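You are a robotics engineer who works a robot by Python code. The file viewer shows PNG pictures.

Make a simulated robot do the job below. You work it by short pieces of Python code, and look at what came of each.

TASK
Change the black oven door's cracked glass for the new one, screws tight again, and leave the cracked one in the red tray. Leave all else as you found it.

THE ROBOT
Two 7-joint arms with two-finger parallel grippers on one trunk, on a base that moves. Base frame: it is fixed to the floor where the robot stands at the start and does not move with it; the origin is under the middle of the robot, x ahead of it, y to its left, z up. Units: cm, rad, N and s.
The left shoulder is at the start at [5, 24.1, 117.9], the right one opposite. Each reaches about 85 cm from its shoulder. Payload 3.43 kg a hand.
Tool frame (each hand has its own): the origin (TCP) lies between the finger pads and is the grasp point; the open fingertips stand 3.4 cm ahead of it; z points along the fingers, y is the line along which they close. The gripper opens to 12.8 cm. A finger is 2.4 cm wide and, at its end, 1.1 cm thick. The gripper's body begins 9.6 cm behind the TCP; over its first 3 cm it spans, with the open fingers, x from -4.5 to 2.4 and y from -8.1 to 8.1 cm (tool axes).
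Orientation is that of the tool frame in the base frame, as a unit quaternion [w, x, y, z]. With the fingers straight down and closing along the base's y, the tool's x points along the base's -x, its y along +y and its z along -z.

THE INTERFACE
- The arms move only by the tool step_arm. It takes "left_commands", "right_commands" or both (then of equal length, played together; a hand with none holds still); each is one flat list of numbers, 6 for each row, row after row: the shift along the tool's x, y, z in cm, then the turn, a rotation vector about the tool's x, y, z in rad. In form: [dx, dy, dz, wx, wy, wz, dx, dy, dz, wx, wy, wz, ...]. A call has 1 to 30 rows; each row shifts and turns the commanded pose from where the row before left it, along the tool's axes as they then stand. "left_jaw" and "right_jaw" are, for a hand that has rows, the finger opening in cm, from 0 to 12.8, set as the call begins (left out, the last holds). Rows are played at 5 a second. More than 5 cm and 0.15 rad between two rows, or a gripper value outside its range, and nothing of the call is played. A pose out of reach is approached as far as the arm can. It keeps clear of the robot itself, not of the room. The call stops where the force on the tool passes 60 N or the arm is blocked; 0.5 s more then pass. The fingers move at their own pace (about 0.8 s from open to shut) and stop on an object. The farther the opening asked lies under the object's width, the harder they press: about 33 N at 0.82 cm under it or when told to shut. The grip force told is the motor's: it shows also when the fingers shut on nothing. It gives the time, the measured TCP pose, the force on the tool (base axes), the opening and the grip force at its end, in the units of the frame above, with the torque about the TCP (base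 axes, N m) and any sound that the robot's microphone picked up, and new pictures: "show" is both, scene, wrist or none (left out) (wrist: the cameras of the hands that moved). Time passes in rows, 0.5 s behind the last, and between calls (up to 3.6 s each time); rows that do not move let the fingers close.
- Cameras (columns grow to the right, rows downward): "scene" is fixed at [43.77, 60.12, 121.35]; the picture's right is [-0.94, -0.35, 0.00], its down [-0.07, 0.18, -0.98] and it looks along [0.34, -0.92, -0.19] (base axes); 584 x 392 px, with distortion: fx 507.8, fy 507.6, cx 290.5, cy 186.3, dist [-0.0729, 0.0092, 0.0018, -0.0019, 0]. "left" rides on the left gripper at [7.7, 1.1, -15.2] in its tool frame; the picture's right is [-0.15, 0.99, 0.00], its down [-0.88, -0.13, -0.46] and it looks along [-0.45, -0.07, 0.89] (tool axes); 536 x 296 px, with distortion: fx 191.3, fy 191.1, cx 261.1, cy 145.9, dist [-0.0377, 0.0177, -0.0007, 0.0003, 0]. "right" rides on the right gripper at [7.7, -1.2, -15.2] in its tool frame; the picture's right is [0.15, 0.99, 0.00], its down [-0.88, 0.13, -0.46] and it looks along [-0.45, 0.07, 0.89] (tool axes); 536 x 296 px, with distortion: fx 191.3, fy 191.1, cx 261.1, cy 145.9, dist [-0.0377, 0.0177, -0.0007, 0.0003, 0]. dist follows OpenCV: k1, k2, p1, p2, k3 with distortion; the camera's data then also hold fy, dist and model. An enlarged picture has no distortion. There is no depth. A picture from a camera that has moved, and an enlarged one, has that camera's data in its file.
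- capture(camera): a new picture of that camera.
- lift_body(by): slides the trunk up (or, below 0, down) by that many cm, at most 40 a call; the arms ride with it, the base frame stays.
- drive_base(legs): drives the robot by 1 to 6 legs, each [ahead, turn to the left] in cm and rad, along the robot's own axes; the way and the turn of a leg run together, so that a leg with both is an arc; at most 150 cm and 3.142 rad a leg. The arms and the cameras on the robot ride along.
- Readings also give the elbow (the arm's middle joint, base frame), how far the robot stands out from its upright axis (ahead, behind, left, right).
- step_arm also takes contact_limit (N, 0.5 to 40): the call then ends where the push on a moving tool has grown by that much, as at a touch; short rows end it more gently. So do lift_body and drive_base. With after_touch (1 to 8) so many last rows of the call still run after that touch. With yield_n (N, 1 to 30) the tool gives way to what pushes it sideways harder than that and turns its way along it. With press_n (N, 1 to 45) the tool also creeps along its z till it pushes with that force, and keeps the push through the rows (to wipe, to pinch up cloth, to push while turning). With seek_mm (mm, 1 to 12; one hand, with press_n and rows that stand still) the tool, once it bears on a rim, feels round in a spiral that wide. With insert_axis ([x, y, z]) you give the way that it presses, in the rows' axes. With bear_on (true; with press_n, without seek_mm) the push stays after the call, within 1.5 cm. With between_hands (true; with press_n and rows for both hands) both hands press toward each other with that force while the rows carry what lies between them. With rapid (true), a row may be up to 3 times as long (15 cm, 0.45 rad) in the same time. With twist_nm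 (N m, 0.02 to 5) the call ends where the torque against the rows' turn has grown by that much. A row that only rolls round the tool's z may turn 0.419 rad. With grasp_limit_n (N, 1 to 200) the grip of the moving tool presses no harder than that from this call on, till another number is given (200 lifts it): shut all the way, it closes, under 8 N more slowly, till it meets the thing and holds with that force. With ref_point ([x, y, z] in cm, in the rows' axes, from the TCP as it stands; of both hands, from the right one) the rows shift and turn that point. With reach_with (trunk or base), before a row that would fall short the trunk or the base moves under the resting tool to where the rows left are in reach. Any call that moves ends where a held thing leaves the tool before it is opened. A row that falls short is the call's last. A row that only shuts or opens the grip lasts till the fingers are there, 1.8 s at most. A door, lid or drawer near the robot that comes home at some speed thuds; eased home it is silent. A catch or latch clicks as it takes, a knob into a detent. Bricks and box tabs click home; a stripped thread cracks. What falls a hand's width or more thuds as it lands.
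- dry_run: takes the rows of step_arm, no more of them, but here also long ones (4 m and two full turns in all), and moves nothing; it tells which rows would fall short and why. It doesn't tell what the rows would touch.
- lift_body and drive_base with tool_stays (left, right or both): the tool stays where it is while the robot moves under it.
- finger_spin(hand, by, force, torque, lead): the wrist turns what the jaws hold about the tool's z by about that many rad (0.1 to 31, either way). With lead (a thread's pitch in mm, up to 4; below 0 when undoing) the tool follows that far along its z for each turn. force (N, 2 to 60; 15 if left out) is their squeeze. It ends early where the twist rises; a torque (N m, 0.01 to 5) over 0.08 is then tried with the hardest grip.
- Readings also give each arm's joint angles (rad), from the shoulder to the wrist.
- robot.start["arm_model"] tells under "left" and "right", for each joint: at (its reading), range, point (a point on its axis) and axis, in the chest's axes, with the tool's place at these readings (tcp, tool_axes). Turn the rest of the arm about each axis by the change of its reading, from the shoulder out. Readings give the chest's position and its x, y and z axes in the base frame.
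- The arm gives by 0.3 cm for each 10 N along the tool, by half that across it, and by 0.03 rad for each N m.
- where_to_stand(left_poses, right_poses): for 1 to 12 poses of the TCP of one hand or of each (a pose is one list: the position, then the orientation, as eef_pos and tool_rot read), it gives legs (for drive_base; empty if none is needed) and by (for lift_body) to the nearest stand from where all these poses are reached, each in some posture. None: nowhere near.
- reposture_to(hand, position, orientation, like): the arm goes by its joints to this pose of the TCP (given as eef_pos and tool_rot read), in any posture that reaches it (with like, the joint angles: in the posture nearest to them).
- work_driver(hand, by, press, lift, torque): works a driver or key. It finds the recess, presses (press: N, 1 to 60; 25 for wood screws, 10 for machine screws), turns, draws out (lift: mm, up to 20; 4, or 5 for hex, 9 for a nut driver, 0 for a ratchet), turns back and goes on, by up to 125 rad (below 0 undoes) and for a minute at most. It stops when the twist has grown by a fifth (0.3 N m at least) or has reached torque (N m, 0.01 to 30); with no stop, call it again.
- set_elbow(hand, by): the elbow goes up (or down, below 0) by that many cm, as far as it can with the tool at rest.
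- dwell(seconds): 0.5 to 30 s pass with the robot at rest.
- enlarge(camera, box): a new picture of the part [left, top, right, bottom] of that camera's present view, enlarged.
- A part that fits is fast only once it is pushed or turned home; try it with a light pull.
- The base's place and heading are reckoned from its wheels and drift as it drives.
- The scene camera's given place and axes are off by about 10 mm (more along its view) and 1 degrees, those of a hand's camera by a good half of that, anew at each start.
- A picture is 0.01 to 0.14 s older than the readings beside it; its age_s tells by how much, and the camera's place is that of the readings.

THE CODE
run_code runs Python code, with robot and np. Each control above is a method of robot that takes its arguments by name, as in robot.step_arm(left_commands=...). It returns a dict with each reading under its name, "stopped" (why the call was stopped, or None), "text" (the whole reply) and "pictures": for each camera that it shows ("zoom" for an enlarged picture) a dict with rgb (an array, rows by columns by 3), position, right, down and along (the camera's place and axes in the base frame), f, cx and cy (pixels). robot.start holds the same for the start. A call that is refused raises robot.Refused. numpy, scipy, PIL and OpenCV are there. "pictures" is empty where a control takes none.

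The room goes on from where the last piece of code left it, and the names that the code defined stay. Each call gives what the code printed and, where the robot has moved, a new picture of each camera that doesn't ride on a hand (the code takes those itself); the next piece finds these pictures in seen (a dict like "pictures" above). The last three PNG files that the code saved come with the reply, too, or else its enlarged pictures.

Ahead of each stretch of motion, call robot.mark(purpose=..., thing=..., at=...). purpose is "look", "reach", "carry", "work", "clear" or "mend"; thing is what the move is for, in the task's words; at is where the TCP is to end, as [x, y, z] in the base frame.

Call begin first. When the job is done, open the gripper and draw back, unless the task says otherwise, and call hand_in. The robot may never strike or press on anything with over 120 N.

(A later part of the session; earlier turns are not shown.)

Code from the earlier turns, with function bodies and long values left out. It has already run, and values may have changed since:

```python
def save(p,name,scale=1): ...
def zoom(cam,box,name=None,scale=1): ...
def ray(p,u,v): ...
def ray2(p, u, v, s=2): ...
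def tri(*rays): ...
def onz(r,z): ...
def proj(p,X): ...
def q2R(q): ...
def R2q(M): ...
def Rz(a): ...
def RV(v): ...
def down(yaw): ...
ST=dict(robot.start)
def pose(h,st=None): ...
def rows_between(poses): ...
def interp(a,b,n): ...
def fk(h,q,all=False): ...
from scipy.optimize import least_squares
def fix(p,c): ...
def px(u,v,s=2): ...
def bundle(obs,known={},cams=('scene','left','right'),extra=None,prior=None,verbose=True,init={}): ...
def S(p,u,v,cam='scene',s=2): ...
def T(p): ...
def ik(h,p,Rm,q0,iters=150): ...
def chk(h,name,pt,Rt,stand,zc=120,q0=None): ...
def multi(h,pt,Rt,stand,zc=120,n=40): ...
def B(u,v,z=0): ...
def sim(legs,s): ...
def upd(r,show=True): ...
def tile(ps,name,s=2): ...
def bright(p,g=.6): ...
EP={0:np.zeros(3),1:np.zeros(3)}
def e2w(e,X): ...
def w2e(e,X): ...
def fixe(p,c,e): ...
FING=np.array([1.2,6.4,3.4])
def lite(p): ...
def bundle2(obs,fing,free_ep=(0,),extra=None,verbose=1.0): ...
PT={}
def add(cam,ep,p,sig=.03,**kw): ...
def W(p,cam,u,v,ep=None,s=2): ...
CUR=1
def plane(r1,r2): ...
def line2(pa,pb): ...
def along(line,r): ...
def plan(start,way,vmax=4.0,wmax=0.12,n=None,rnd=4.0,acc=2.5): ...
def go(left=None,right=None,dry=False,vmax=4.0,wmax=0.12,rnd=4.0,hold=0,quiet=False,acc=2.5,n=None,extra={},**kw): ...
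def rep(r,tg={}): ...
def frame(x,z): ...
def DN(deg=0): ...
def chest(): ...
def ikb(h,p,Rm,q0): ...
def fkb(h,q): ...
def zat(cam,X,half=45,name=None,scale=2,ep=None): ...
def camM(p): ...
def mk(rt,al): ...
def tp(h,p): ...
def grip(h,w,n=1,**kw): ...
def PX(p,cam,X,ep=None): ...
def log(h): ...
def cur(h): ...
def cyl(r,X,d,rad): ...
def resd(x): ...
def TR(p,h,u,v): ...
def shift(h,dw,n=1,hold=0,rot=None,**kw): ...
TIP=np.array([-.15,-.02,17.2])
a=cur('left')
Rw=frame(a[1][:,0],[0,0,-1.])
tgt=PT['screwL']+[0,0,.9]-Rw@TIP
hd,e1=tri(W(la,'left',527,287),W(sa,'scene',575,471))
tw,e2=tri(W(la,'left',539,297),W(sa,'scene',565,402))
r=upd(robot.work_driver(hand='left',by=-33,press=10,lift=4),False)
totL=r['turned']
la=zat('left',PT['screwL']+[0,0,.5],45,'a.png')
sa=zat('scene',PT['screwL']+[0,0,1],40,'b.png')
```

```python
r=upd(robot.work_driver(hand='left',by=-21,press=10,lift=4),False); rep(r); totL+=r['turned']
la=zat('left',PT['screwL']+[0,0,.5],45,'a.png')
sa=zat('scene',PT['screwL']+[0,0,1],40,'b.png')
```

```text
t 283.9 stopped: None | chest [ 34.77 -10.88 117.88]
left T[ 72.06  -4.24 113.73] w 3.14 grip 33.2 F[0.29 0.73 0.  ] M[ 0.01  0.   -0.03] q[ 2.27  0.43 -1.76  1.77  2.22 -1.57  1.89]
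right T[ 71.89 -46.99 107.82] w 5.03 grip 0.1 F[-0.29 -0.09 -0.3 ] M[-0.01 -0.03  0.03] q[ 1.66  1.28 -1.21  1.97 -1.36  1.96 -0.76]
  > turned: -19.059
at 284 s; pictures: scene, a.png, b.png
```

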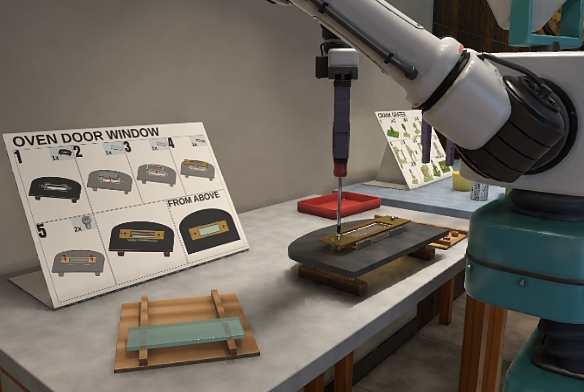

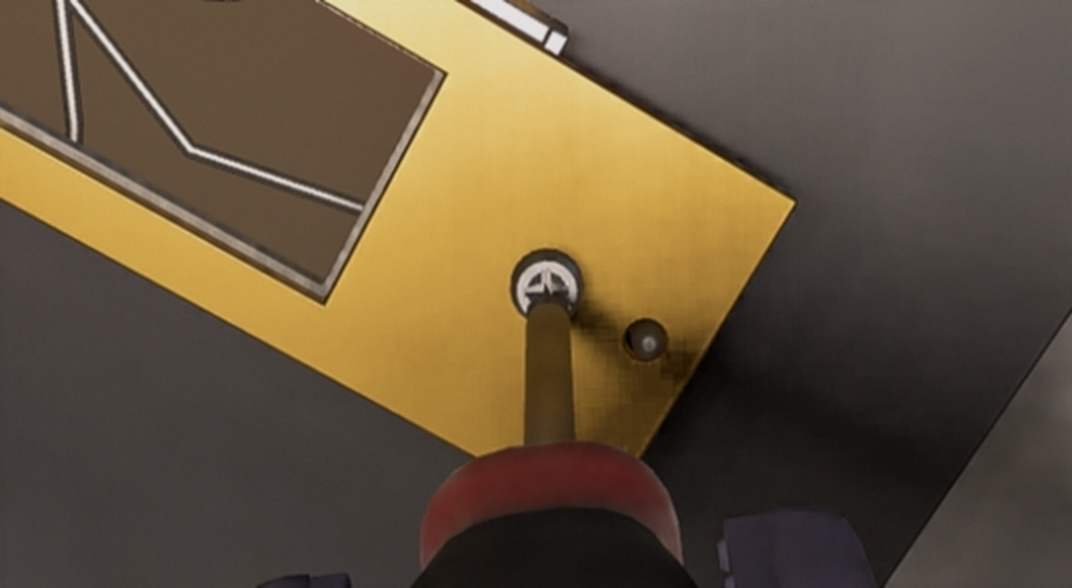

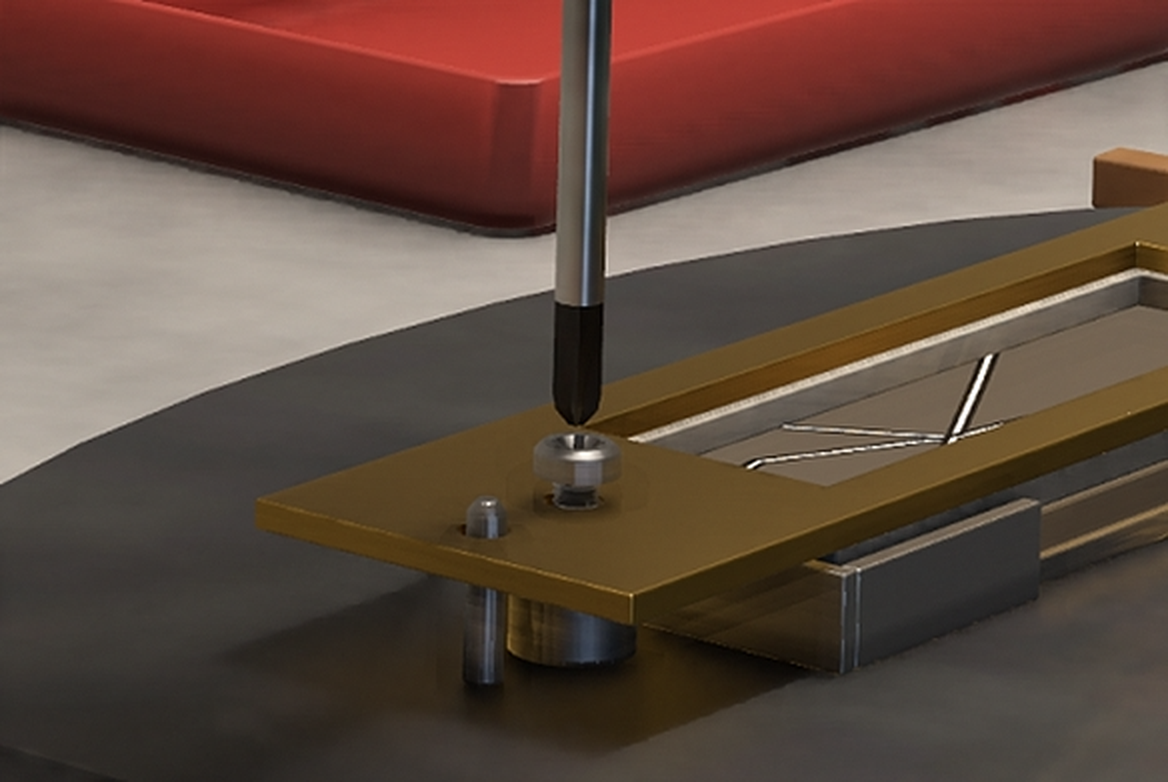

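```python
vert=lambda X:(np.array(X),np.array([0,0,1.]))
print('rise L',along(vert(PT['screwL']),W(sa,'scene',576,441))[0][2]-along(vert(PT['screwL']),W(sa,'scene',575,471))[0][2])
r=upd(robot.work_driver(hand='left',by=-5,press=10,lift=4),False); rep(r); totL+=r['turned']
la=zat('left',PT['screwL']+[0,0,.5],45,'a.png')
sa=zat('scene',PT['screwL']+[0,0,1],40,'b.png')
sb=zat('scene',PT['screwR']+[0,0,1],40,'c.png')
print('rise R',along(vert(PT['screwR']),W(sb,'scene',576,432))[0][2]-along(vert(PT['screwR']),W(sb,'scene',572,459))[0][2])
```

```text
rise L 0.38441378854724917
t 301.1 stopped: None | chest [ 34.77 -10.86 117.84]
left T[ 71.94  -4.25 113.55] w 3.14 grip 32.8 F[-0.12  0.38 -0.9 ] M[-0.01 -0.    0.02] q[ 2.11  0.43 -1.58  1.78  2.1  -1.7   0.44]
right T[ 71.88 -46.97 107.83] w 5.03 grip 0.1 F[-0.67 -0.22  0.  ] M[ 0.04 -0.01  0.01] q[ 1.66  1.28 -1.21  1.97 -1.36  1.96 -0.76]
  > turned: -4.974
rise R 0.3971029743808714
at 301 s; pictures: scene, a.png, b.png, c.png
```

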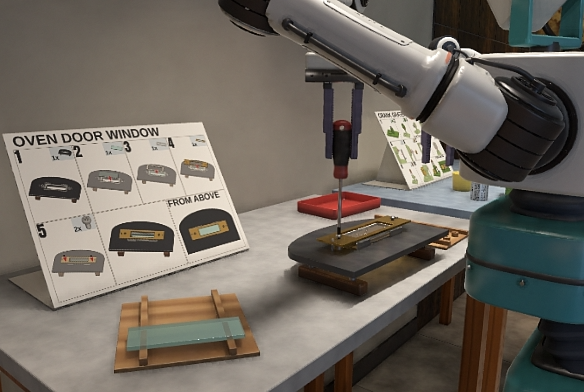

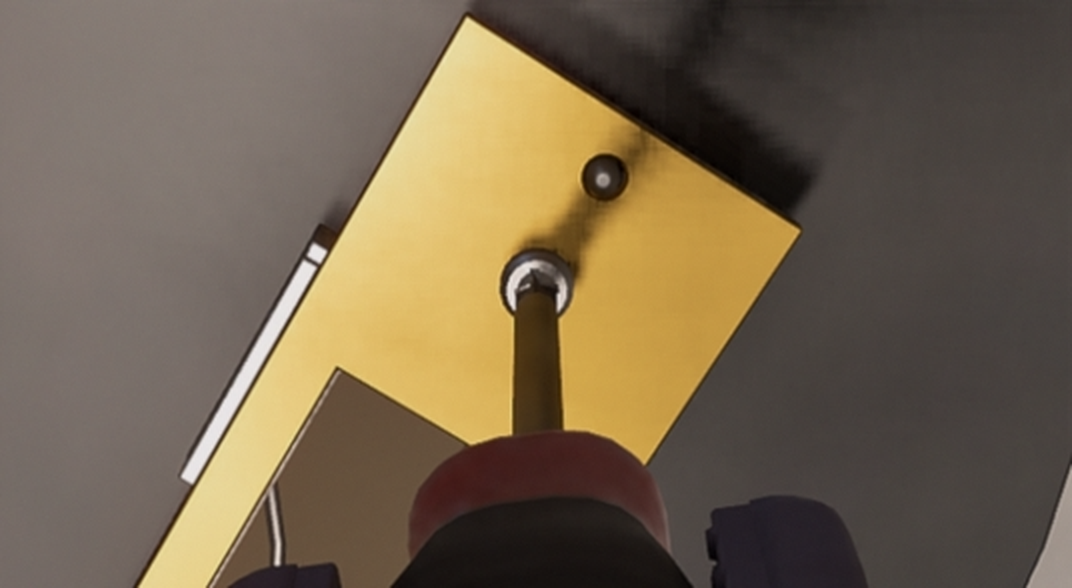

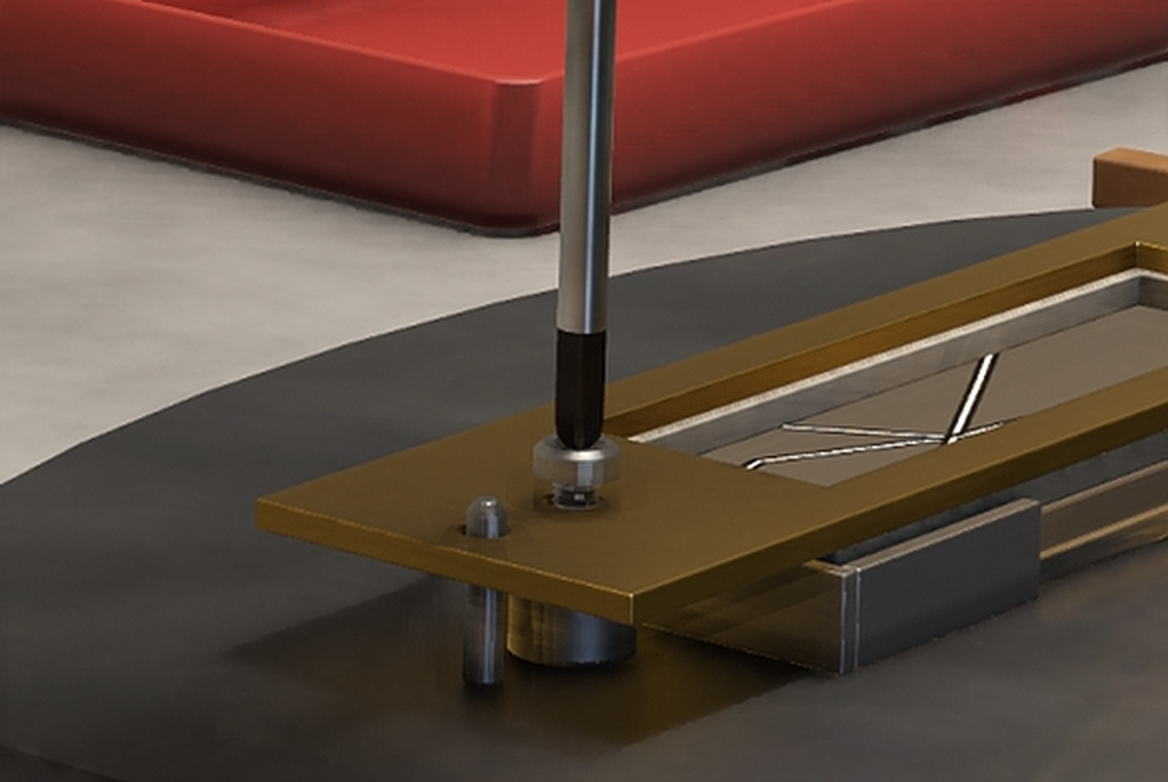

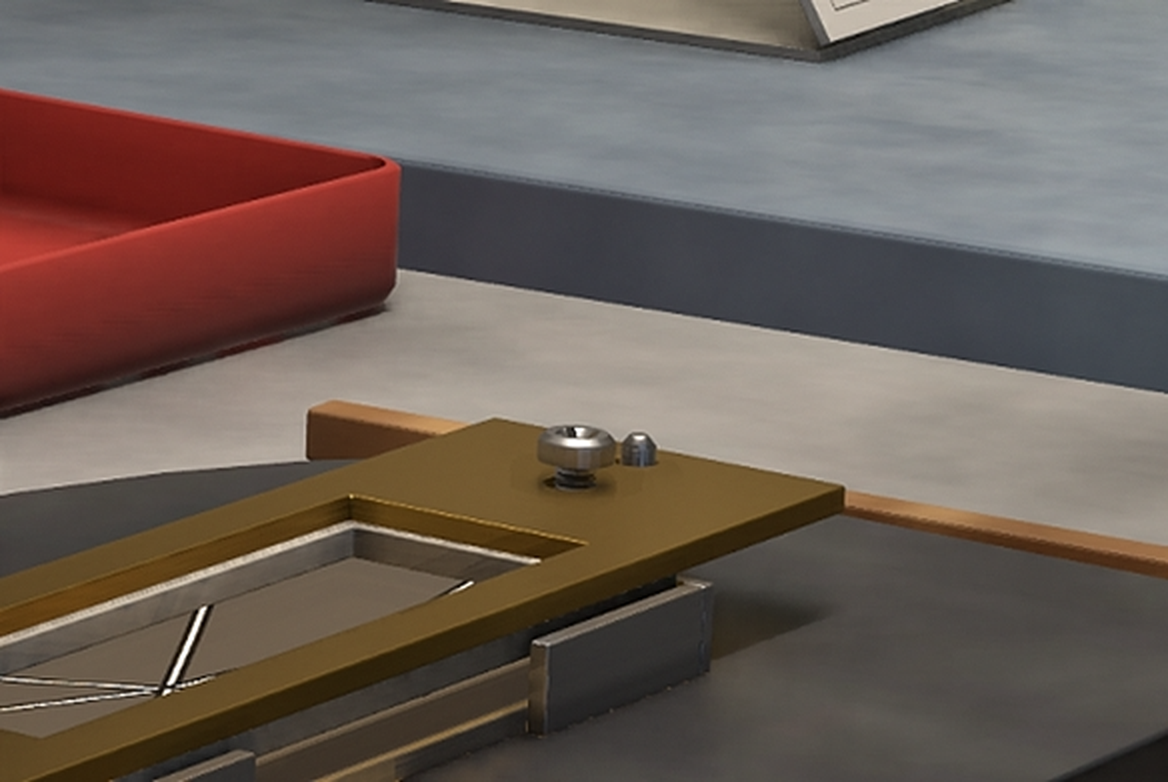

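```python
HEADR=PT['screwR']+[0,0,.4]; HEADL=PT['screwL']+[0,0,.39]
ax=PT['pinL']-PT['pinR']; YAWD=np.degrees(np.arctan2(T(ax)[1],T(ax)[0]))-90; print('door yaw',YAWD)
RD=DN(YAWD); ZT=3.39
a=cur('left'); LPARK=(B(76,26,118),DN(0))
robot.mark(purpose='clear',thing='left screw',at=[float(x) for x in LPARK[0]])
go(left=[(a[0]+[0,0,3.5],a[1]),LPARK],rnd=2)
tg=HEADR+[0,0,ZT+.8]
robot.mark(purpose='reach',thing='right screw',at=[float(x) for x in HEADR+[0,0,ZT-.45]])
go(right=[(tg+B(0,-2,3),RD),(tg,RD)],right_jaw=2.2,rnd=3,hold=1)
log('right')
ra=zat('right',HEADR,45,'a.png')
sa=zat('scene',HEADR+[0,0,.6],40,'b.png')
```

```text
door yaw -3.5719728253911427
t 303.6 stopped: None | chest [ 34.77 -10.93 117.8 ]
left T[ 75.8   26.17 117.65] w 3.14 grip 32.8 F[-0.1  -0.03 -1.  ] M[-0.03 -0.02 -0.03] q[ 2.36  1.08 -1.85  1.62  1.97 -1.96 -0.99] err [-0.2   0.17 -0.35] [-0.23 -0.12  0.18] deg
right T[ 71.89 -46.96 107.82] w 5.03 grip 0.0 F[-0.28  0.86 -0.4 ] M[-0.04 -0.   -0.02] q[ 1.66  1.28 -1.21  1.97 -1.36  1.97 -0.76]
  > left joints allow a turn about the tool's z of: [1.92, -4.014]
t 305.7 stopped: None | chest [ 34.68 -10.96 118.  ]
left T[ 75.8   26.11 117.65] w 3.14 grip 33.2 F[ 0.25 -0.44 -1.1 ] M[ 0.02  0.01 -0.01] q[ 2.36  1.08 -1.85  1.63  1.97 -1.96 -0.99]
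right T[ 70.95 -22.77 100.22] w 2.21 grip 0.0 F[-0.57  0.13 -0.6 ] M[-0.01 -0.   -0.04] q[ 1.62  0.64 -1.42  2.09 -1.44  1.71 -0.05] err [ 0.02 -0.2  -0.38] [0.05 0.25 0.06] deg
  > right joints allow a turn about the tool's z of: [3.142, -2.967]
right read [ 70.95 -22.77 100.22] cam-read [-0.    0.07  0.16] [-0.27 -0.1   0.05] fk-read [-0.05 -0.07  0.07] [-0.03 -0.02 -0.16]
at 306 s; pictures: scene, a.png, b.png
```

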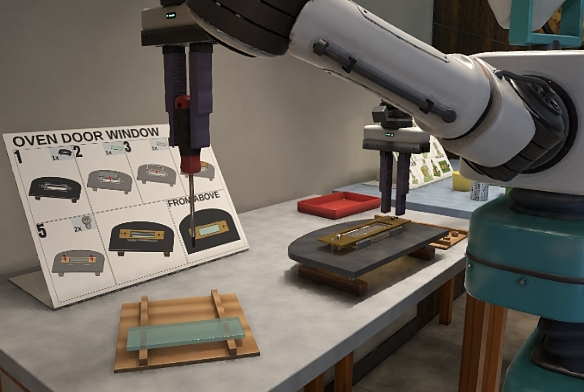

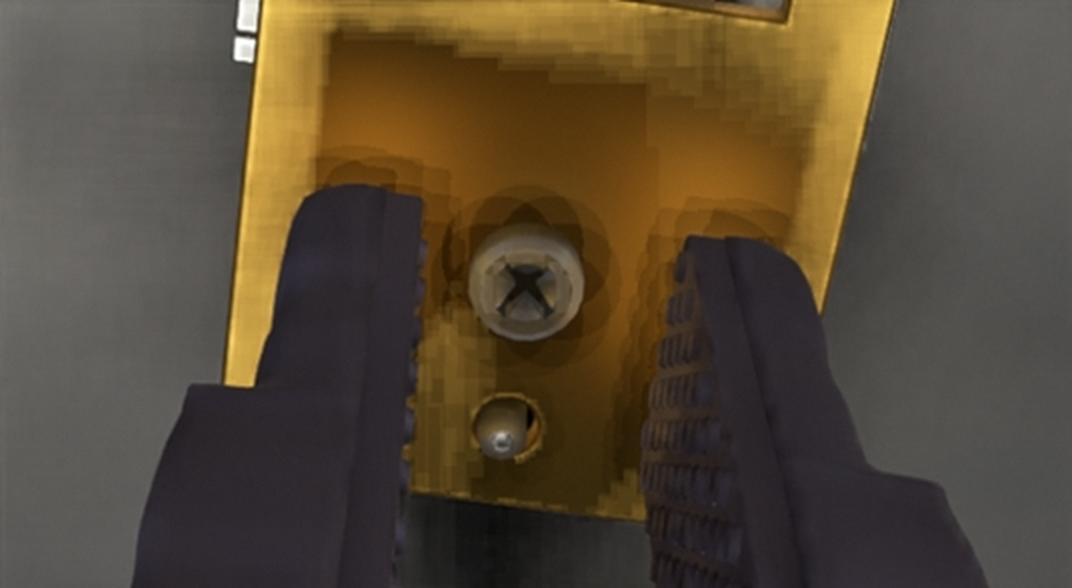

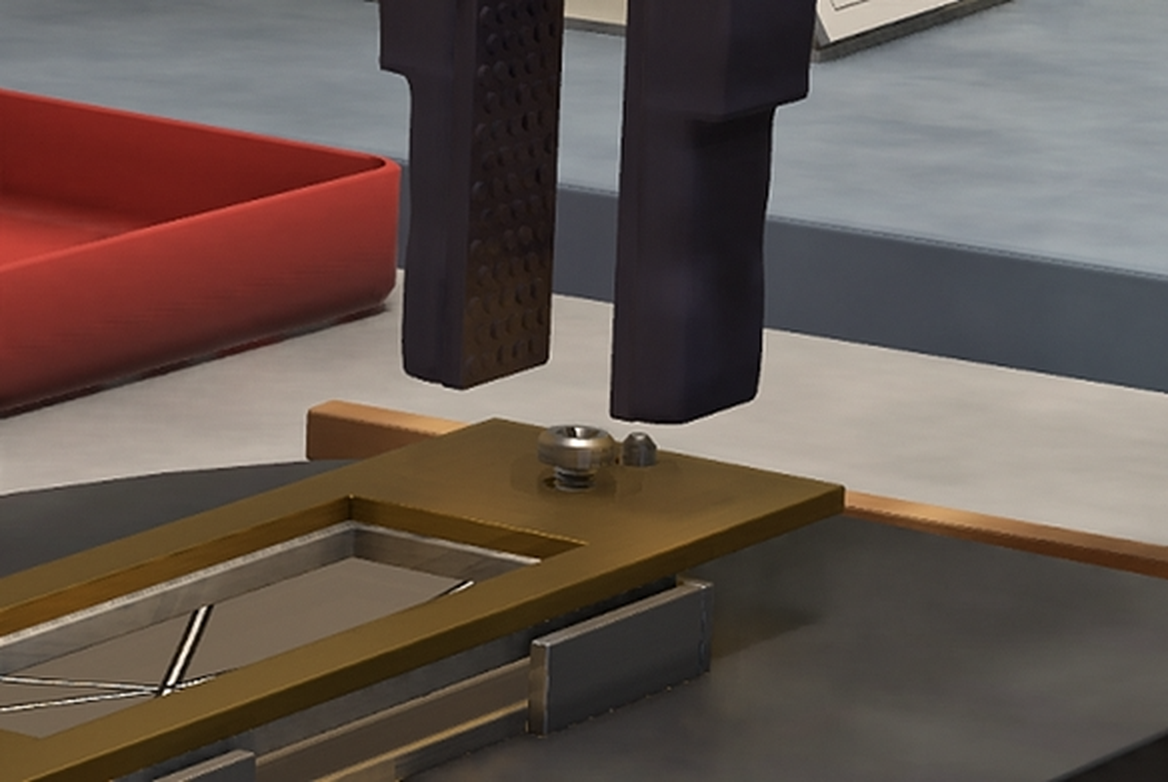

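```python
def loc(h,hand,scene,w=None,rot=False,quiet=False):
    """hand: [(pic,X_world,(u,v))], scene: [(pic,(sx,sy) or tool point,(u,v))]; true tool pose in world"""
    p0,R0=cur(h); e=EP[CUR]; p0=e2w(e,p0); R0=Rz(e[2])@R0; w=ST[h+'_width'] if w is None else w
    def tpnt(s): return np.array([s[0]*FING[0],s[1]*(w/2+FING[1]-6.4),FING[2]]) if len(s)==2 else np.array(s)
    def res(x):
        p=p0+x[:3]; Rm=RV(x[3:])@R0; r=[]
        for pic,X,uv in hand:
            o_,d_=TR(pic,h,*uv); v=Rm.T@(X-p)-o_; r+=list(np.cross(v,d_)/.02)
        for pic,s,uv in scene:
            o_,d_=W(pic,'scene',*uv); r+=list(np.cross(p+Rm@tpnt(s)-o_,d_)/.03)
        return np.r_[r,x[:3]/.15,x[3:]/.002]
    s=least_squares(res,np.zeros(6)); 
    if not quiet: print('loc shift',T(s.x[:3]),np.degrees(T(s.x[3:])),'res mm',np.abs(s.fun[:-6]).max()*.25)
    return p0+s.x[:3],RV(s.x[3:])@R0
def inw(pic,h,tl,u,v):
    o_,d_=TR(pic,h,u,v); return tl[0]+tl[1]@o_,tl[1]@d_
tl=loc('right',[(ra,PT['pinR'],(502,442))],[(sa,(1,1),(462,389)),(sa,(-1,1),(549,362)),(sa,(1,-1),(610,418))])
hd,e=tri(inw(ra,'right',tl,525,294),W(sa,'scene',576,432)); print(T(tl[0]),'head',T(hd),e,'in tool',tl[1].T@(hd-tl[0]))
print(onz(TR(ra,'right',422,196),3.39),onz(TR(ra,'right',686,236),3.39))
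```

```text
loc shift [0.04 0.   0.11] [ 0.   -0.01  0.02] res mm 0.33117827147393086
[ 70.99 -22.73 100.41] head [ 70.89 -22.59  96.45] [0.01 0.01] in tool [ 0.14 -0.1   3.97]
[ 1.16 -1.19  3.39] [1.13 1.19 3.39]
at 306 s; pictures: none, as the robot has not moved
```

```python
def tstep(h,v,w=(0,0,0),n=1,hold=0,**kw):
    r=upd(robot.step_arm(**{h+'_commands':[float(x)/n for x in list(v)+list(w)]*n+[0.]*6*hold},**kw),False); rep(r); return r
tstep('right',[.14,-.1,1.02],n=2)
grip('right',0,grasp_limit_n=18)
ra=zat('right',HEADR,45,'a.png')
sa=zat('scene',HEADR+[0,0,.6],40,'b.png')
GR=cur('right')
```

```text
t 306.6 stopped: None | chest [ 34.68 -10.95 117.99]
left T[ 75.81  26.11 117.65] w 3.14 grip 33.7 F[-0.48 -0.47 -0.8 ] M[-0.01 -0.04  0.01] q[ 2.36  1.08 -1.85  1.63  1.97 -1.96 -0.99]
right T[ 70.77 -22.6   99.44] w 2.21 grip 0.1 F[-0.73 -0.34  1.1 ] M[ 0.01 -0.01  0.02] q[ 1.6   0.64 -1.43  2.09 -1.47  1.69 -0.05]
  > right joints allow a turn about the tool's z of: [2.967, -2.967]
t 307.7 stopped: None | chest [ 34.68 -10.95 117.99]
left T[ 75.81  26.11 117.65] w 3.14 grip 32.7 F[ 0.76  0.56 -1.  ] M[-0.01 -0.06  0.04] q[ 2.36  1.08 -1.85  1.63  1.97 -1.96 -0.99]
right T[ 70.77 -22.6   99.42] w 0.98 grip 18.8 F[-0.63  0.95 -0.8 ] M[ 0.01  0.   -0.02] q[ 1.6   0.64 -1.43  2.09 -1.47  1.69 -0.05]
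  > right joints allow a turn about the tool's z of: [2.967, -2.967]
at 308 s; pictures: scene, a.png, b.png
```

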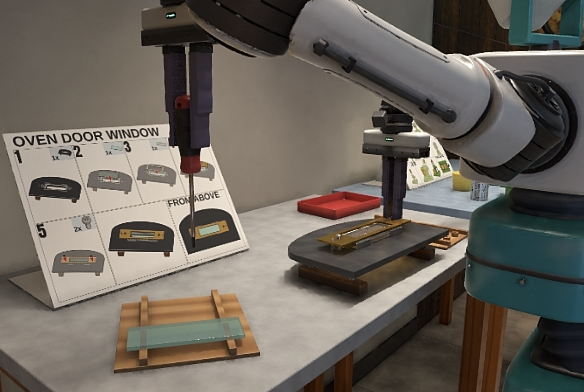

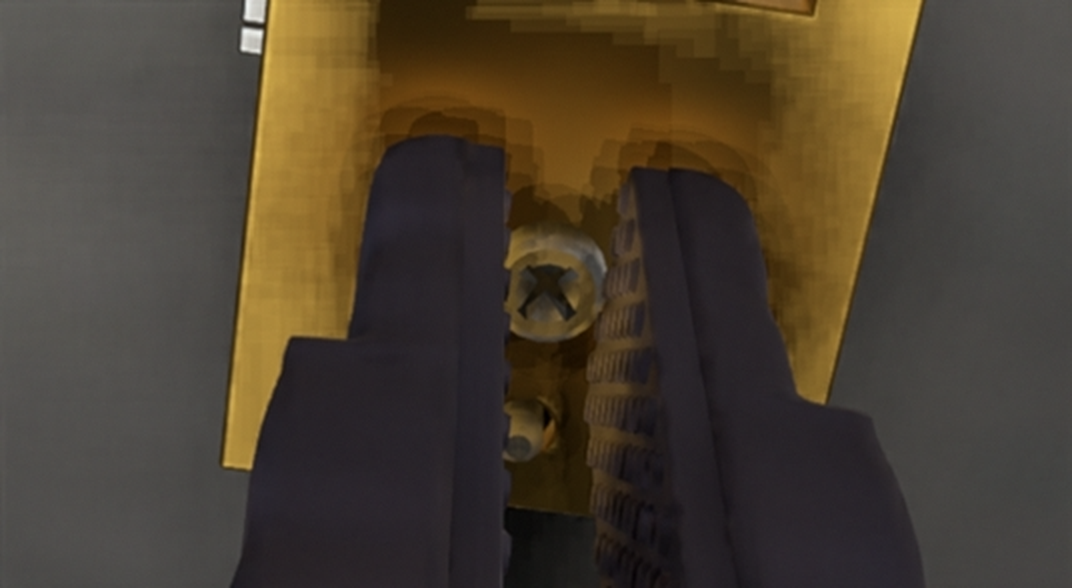

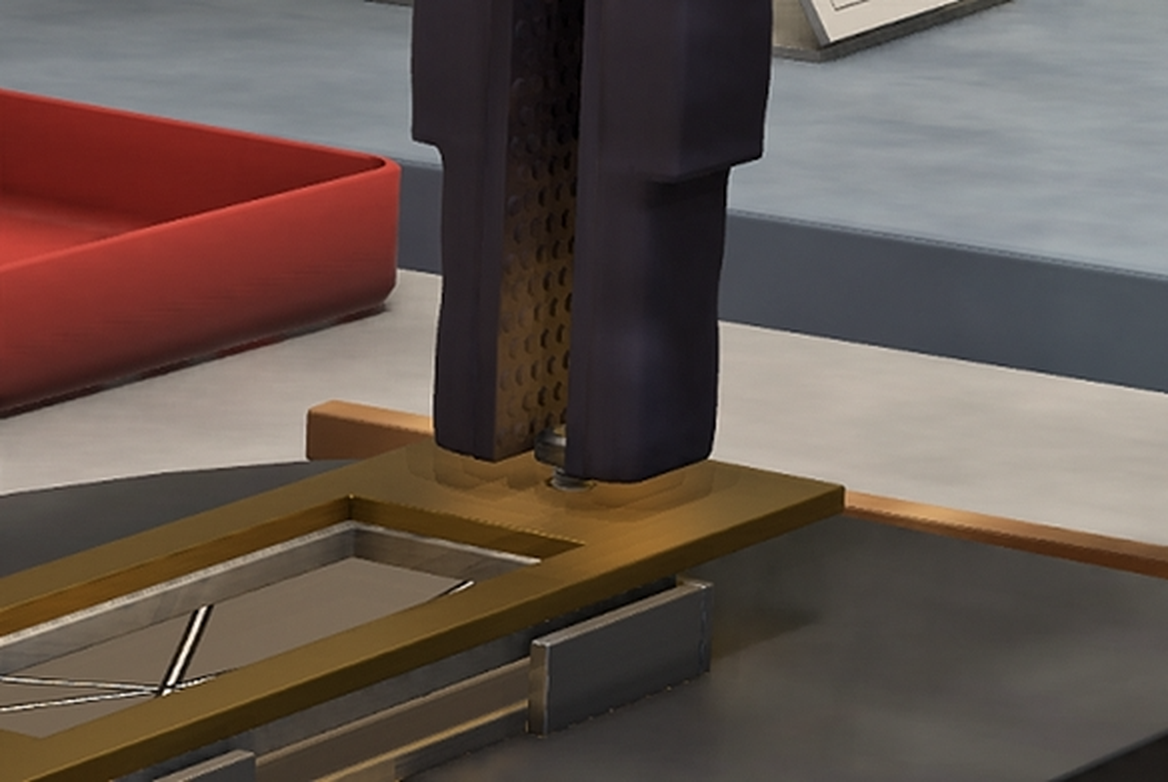

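```python
tl=loc('right',[(ra,PT['pinR'],(518,448))],[(sa,(1,1),(493,461)),(sa,(1,-1),(565,477))]); GRT=tl
print(T(tl[0]),'head in tool',onz(TR(ra,'right',548,295),tl[0][2]-96.44))
robot.mark(purpose='carry',thing='right screw',at=[float(x) for x in PT['b2']+[0,0,3.45]])
tstep('right',[0,0,-1.8],n=3,contact_limit=6)
ra=zat('right',cur('right')[0]-[0,0,3.2],45,'a.png')
sa=zat('scene',HEADR+[0,0,1.2],40,'b.png')
RS=DN(0); tg=PT['b2']+[0,0,ZT+1.7]
go(right=[(B(70,-28,102),RD),(tg+B(0,1,5),RS),(tg,RS),(tg-[0,0,1.7],RS)],dry=True)
```

```text
loc shift [ 0.02 -0.   -0.  ] [ 0.   -0.01  0.02] res mm 0.326194014420933
[ 70.92 -22.51  99.52] head in tool [-0.06  0.01  3.08]
t 308.9 stopped: None | chest [ 34.68 -10.96 117.99]
left T[ 75.81  26.11 117.65] w 3.14 grip 32.9 F[ 0.19  0.38 -0.3 ] M[ 0.04 -0.01 -0.04] q[ 2.36  1.08 -1.85  1.63  1.97 -1.96 -0.99]
right T[ 70.82 -22.52 101.38] w 0.98 grip 19.4 F[-0.22  0.03  0.2 ] M[-0.02  0.03 -0.01] q[ 1.64  0.63 -1.4   2.08 -1.42  1.72 -0.04]
  > right joints allow a turn about the tool's z of: [3.142, -2.967]
9 rows: every row is in reach
at 309 s; pictures: scene, a.png, b.png
```

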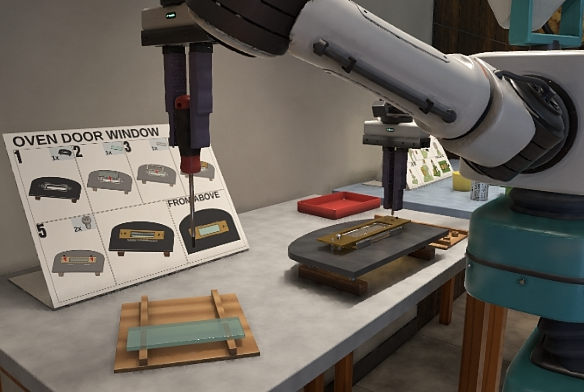

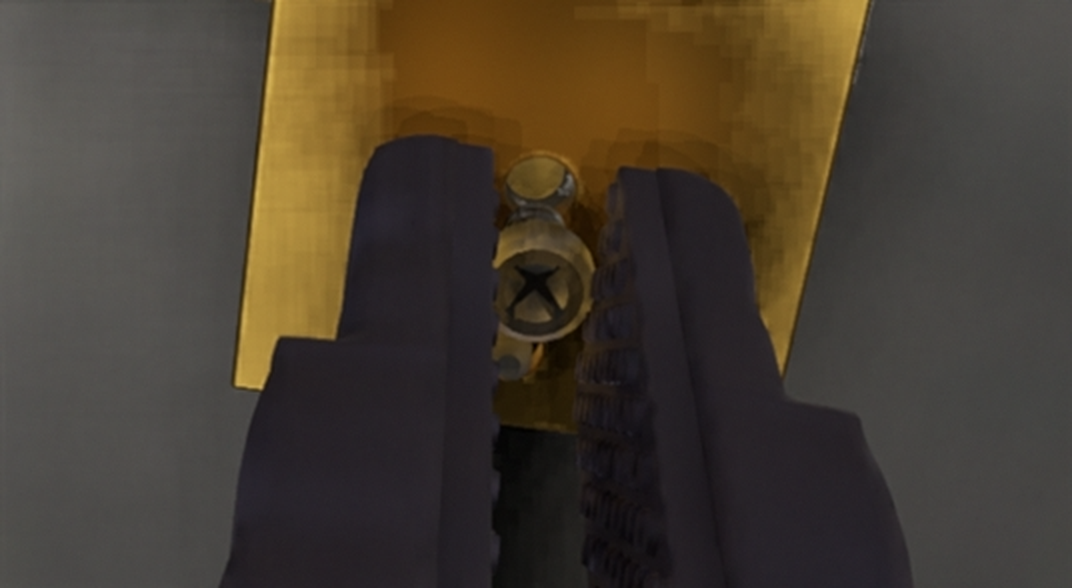

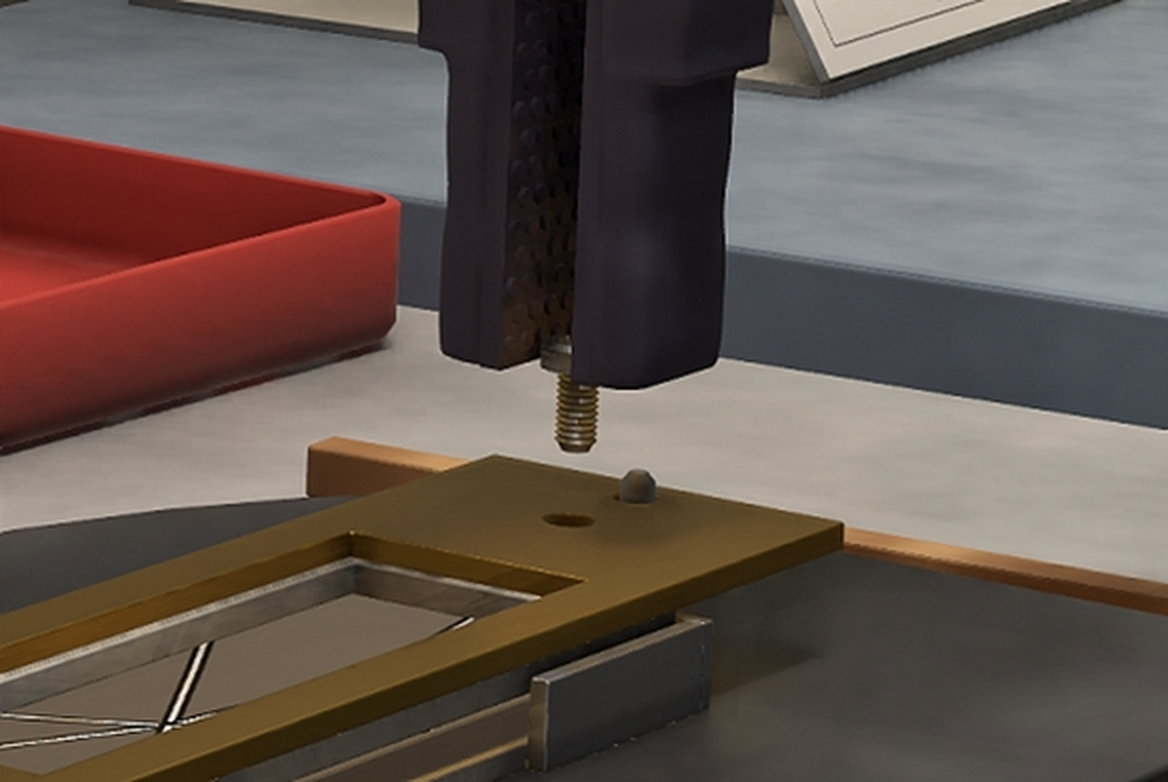

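```python
tg=PT['b2']+[0,0,4.45+1.0]
go(right=[(B(69.5,-29,102),RD),(tg+B(0,1,4),RS),(tg,RS)],hold=1,vmax=3.5)
log('right')
ra=zat('right',PT['b2']+B(0,1,0),55,'a.png')
sa=zat('scene',PT['b2']+[0,0,1],40,'b.png')
```

```text
t 311.3 stopped: None | chest [ 34.69 -10.95 117.99]
left T[ 75.81  26.11 117.64] w 3.14 grip 32.3 F[-0.06  0.19 -0.3 ] M[ 0.01 -0.02 -0.02] q[ 2.36  1.08 -1.85  1.63  1.97 -1.96 -0.99]
right T[ 65.08 -43.14  95.23] w 0.98 grip 19.5 F[ 0.22 -0.03  0.  ] M[-0.02  0.    0.  ] q[ 1.42  1.45 -1.38  2.37 -1.56  1.62 -0.66] err [0.01 0.   0.03] [-0.41  0.02  0.27] deg
  > right joints allow a turn about the tool's z of: [3.665, -2.269]
right read [ 65.08 -43.14  95.23] cam-read [0.12 0.11 0.04] [-0.01 -0.02 -0.09] fk-read [-0.07 -0.04 -0.09] [ 0.06  0.15 -0.13]
at 311 s; pictures: scene, a.png, b.png
```

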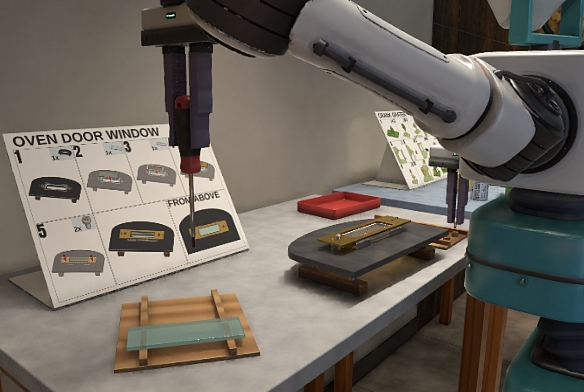

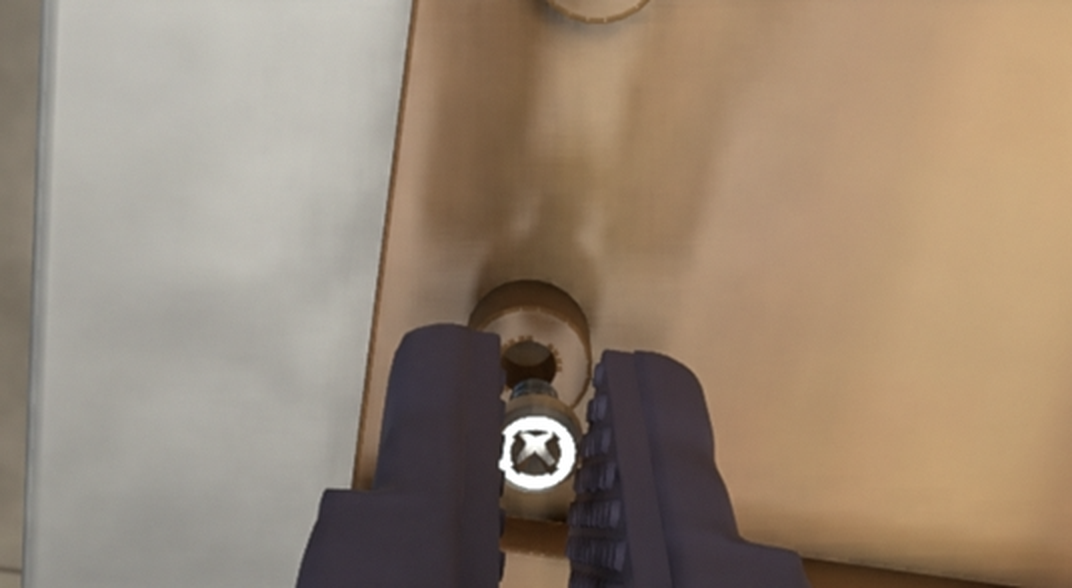

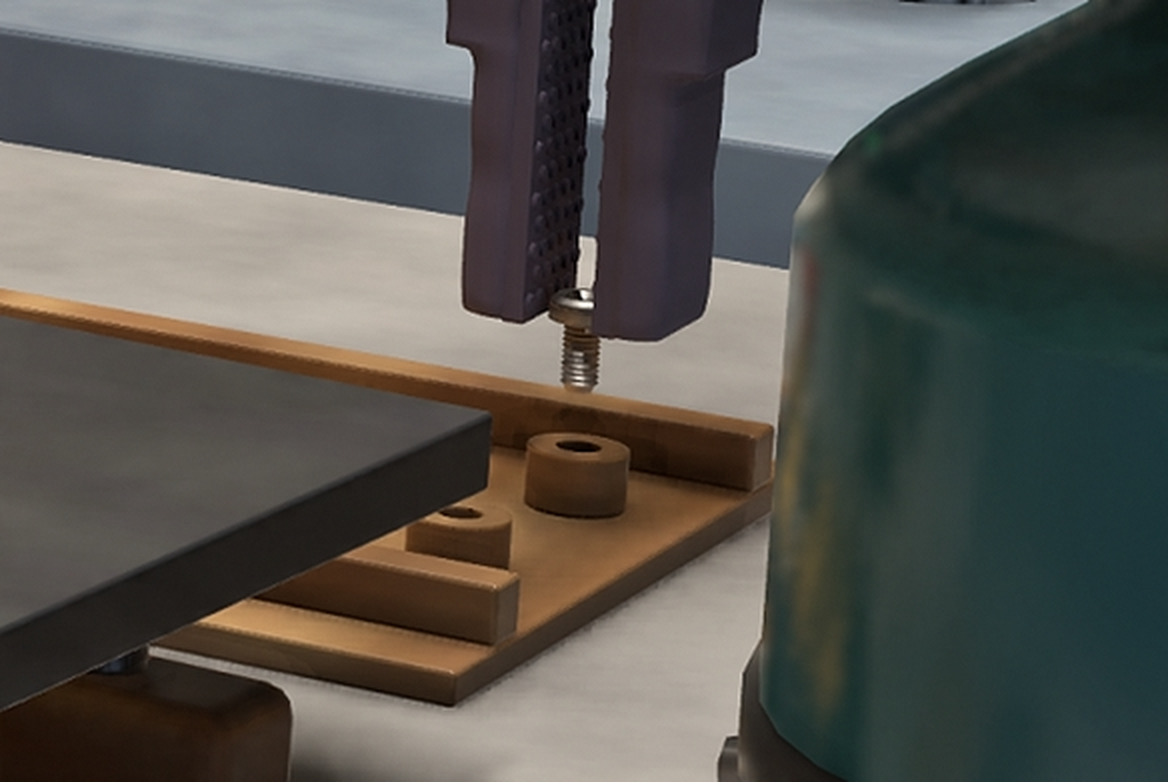

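```python
so,e1=tri(W(ra,'right',529,367),W(sa,'scene',578,446)); hd,e2=tri(W(ra,'right',538,453),W(sa,'scene',581,296))
zt=along(vert(hd),W(sa,'scene',580,390)); print(T(so),e1,T(hd),e2,T(zt[0]),zt[1])
a=cur('right'); print('head in tool',a[1].T@(hd-a[0]))
dlt=so-zt[0]; print(T(dlt))
Rm=a[1]; v1=Rm.T@(np.r_[dlt[:2],dlt[2]+.35]); v2=Rm.T@np.array([0,0,-(.35+.92)])/3
r=upd(robot.step_arm(right_commands=[float(x) for x in list(v1)+[0,0,0]+(list(v2)+[0,0,0])*3],contact_limit=4),False); rep(r)
ra=zat('right',PT['b2']+B(0,1,0),55,'a.png')
sa=zat('scene',PT['b2']+[0,0,1],40,'b.png')
```

```text
[ 65.09 -43.12  89.72] [0.06 0.06] [ 65.19 -43.1   92.23] [0.03 0.03] [ 65.19 -43.1   90.66] 0.12410059286213625
head in tool [0.01 0.06 3.02]
[-0.1  -0.02 -0.94]
t 312.5 stopped: None | chest [ 34.68 -10.96 117.99]
left T[ 75.81  26.11 117.65] w 3.14 grip 32.9 F[-0.19 -0.06 -0.2 ] M[-0.02  0.02  0.05] q[ 2.36  1.08 -1.85  1.63  1.97 -1.96 -0.99]
right T[ 64.93 -43.26  93.38] w 0.98 grip 18.9 F[ 0.19 -0.25 -0.2 ] M[-0.01  0.01  0.01] q[ 1.37  1.45 -1.41  2.37 -1.61  1.57 -0.66]
  > right joints allow a turn about the tool's z of: [3.665, -2.269]
at 313 s; pictures: scene, a.png, b.png
```

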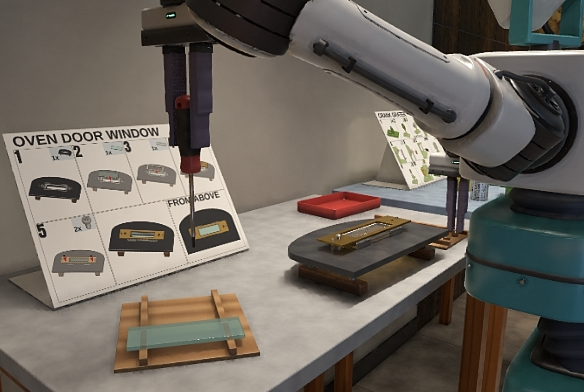

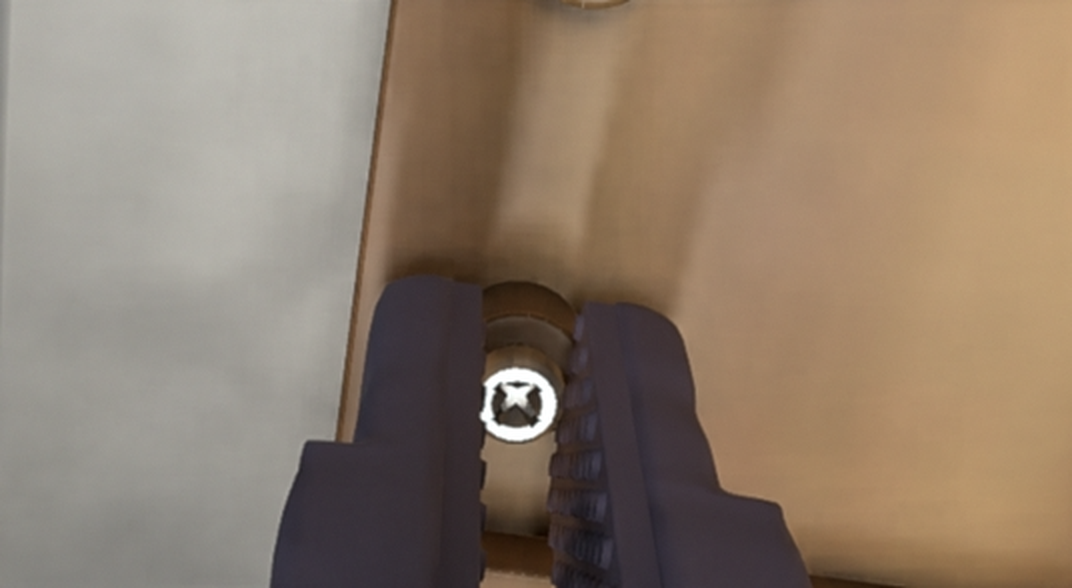

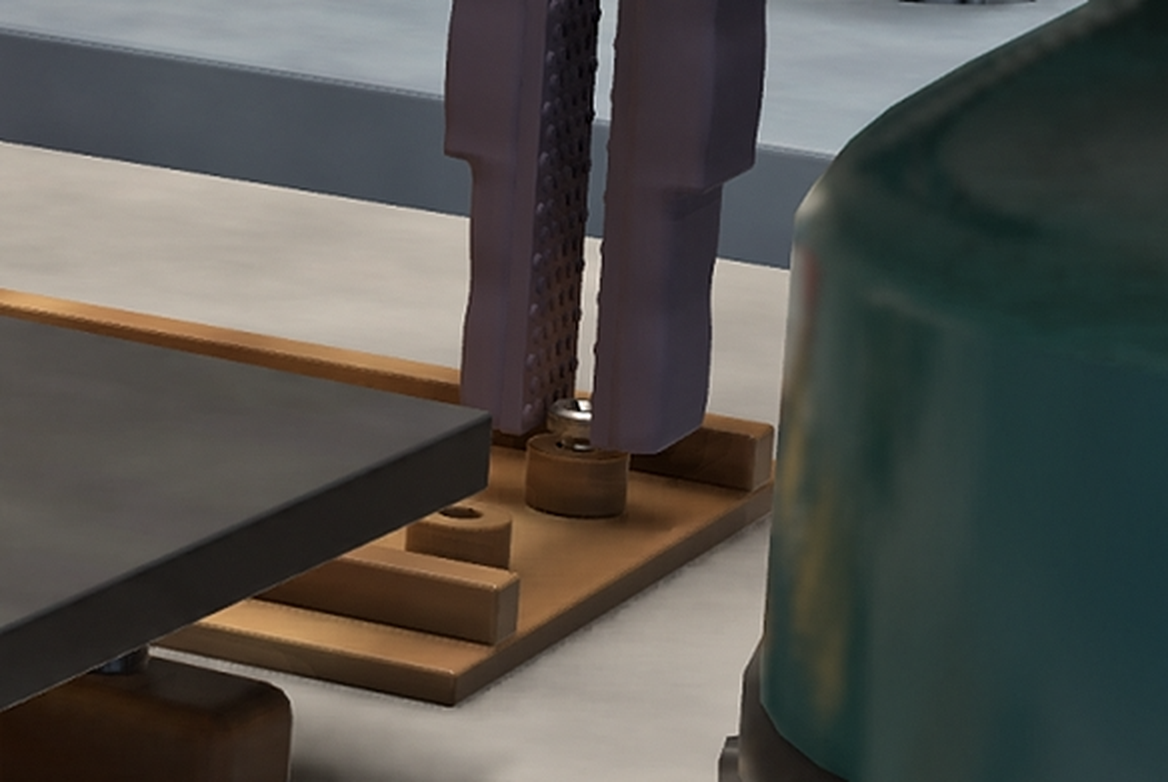

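```python
tstep('right',[0,0,.17],hold=1,right_jaw=2.2)
sb=zat('scene',PT['b2']+[0,0,1],40,'c.png')
a=cur('right'); tg=HEADL+[0,0,ZT+.9]
robot.mark(purpose='reach',thing='left screw',at=[float(x) for x in HEADL+[0,0,ZT-.4]])
go(right=[(a[0]+[0,0,5],a[1]),(B(68,-32,103),RD),(tg+B(0,-3,2),RD),(tg,RD)],hold=1,rnd=3)
log('right')
ra=zat('right',HEADL+B(0,.7,0),45,'a.png')
sa=zat('scene',HEADL+[0,0,.6],40,'b.png')
```

```text
t 313.0 stopped: None | chest [ 34.68 -10.95 117.99]
left T[ 75.81  26.11 117.65] w 3.14 grip 32.2 F[-0.67 -0.22 -0.7 ] M[0.   0.02 0.  ] q[ 2.36  1.08 -1.85  1.63  1.97 -1.96 -0.99]
right T[ 64.96 -43.2   93.26] w 2.16 grip 0.0 F[ 0.32  0.31 -0.4 ] M[-0.01 -0.01 -0.03] q[ 1.37  1.45 -1.41  2.37 -1.62  1.57 -0.66]
  > right joints allow a turn about the tool's z of: [3.665, -2.269]
t 316.3 stopped: None | chest [ 34.82 -10.95 117.79]
left T[ 75.86  26.15 117.68] w 3.14 grip 32.3 F[ 0.19  0.06 -0.8 ] M[0.01 0.07 0.  ] q[ 2.36  1.08 -1.86  1.62  1.97 -1.96 -0.99]
right T[ 72.24  -4.39 100.79] w 2.16 grip 0.0 F[-0.22  0.35 -0.3 ] M[ 0.    0.   -0.02] q[ 1.68  0.04 -1.47  1.61 -1.46  1.66  0.07] err [ 0.17 -0.15  0.08] [ 0.16  0.02 -0.19] deg
  > right joints allow a turn about the tool's z of: [2.967, -2.967]
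right read [ 72.24  -4.39 100.79] cam-read [-0.03  0.12  0.11] [-0.07  0.14  0.  ] fk-read [0.09 0.06 0.08] [ 0.14  0.13 -0.02]
at 316 s; pictures: scene, c.png, a.png, b.png
```

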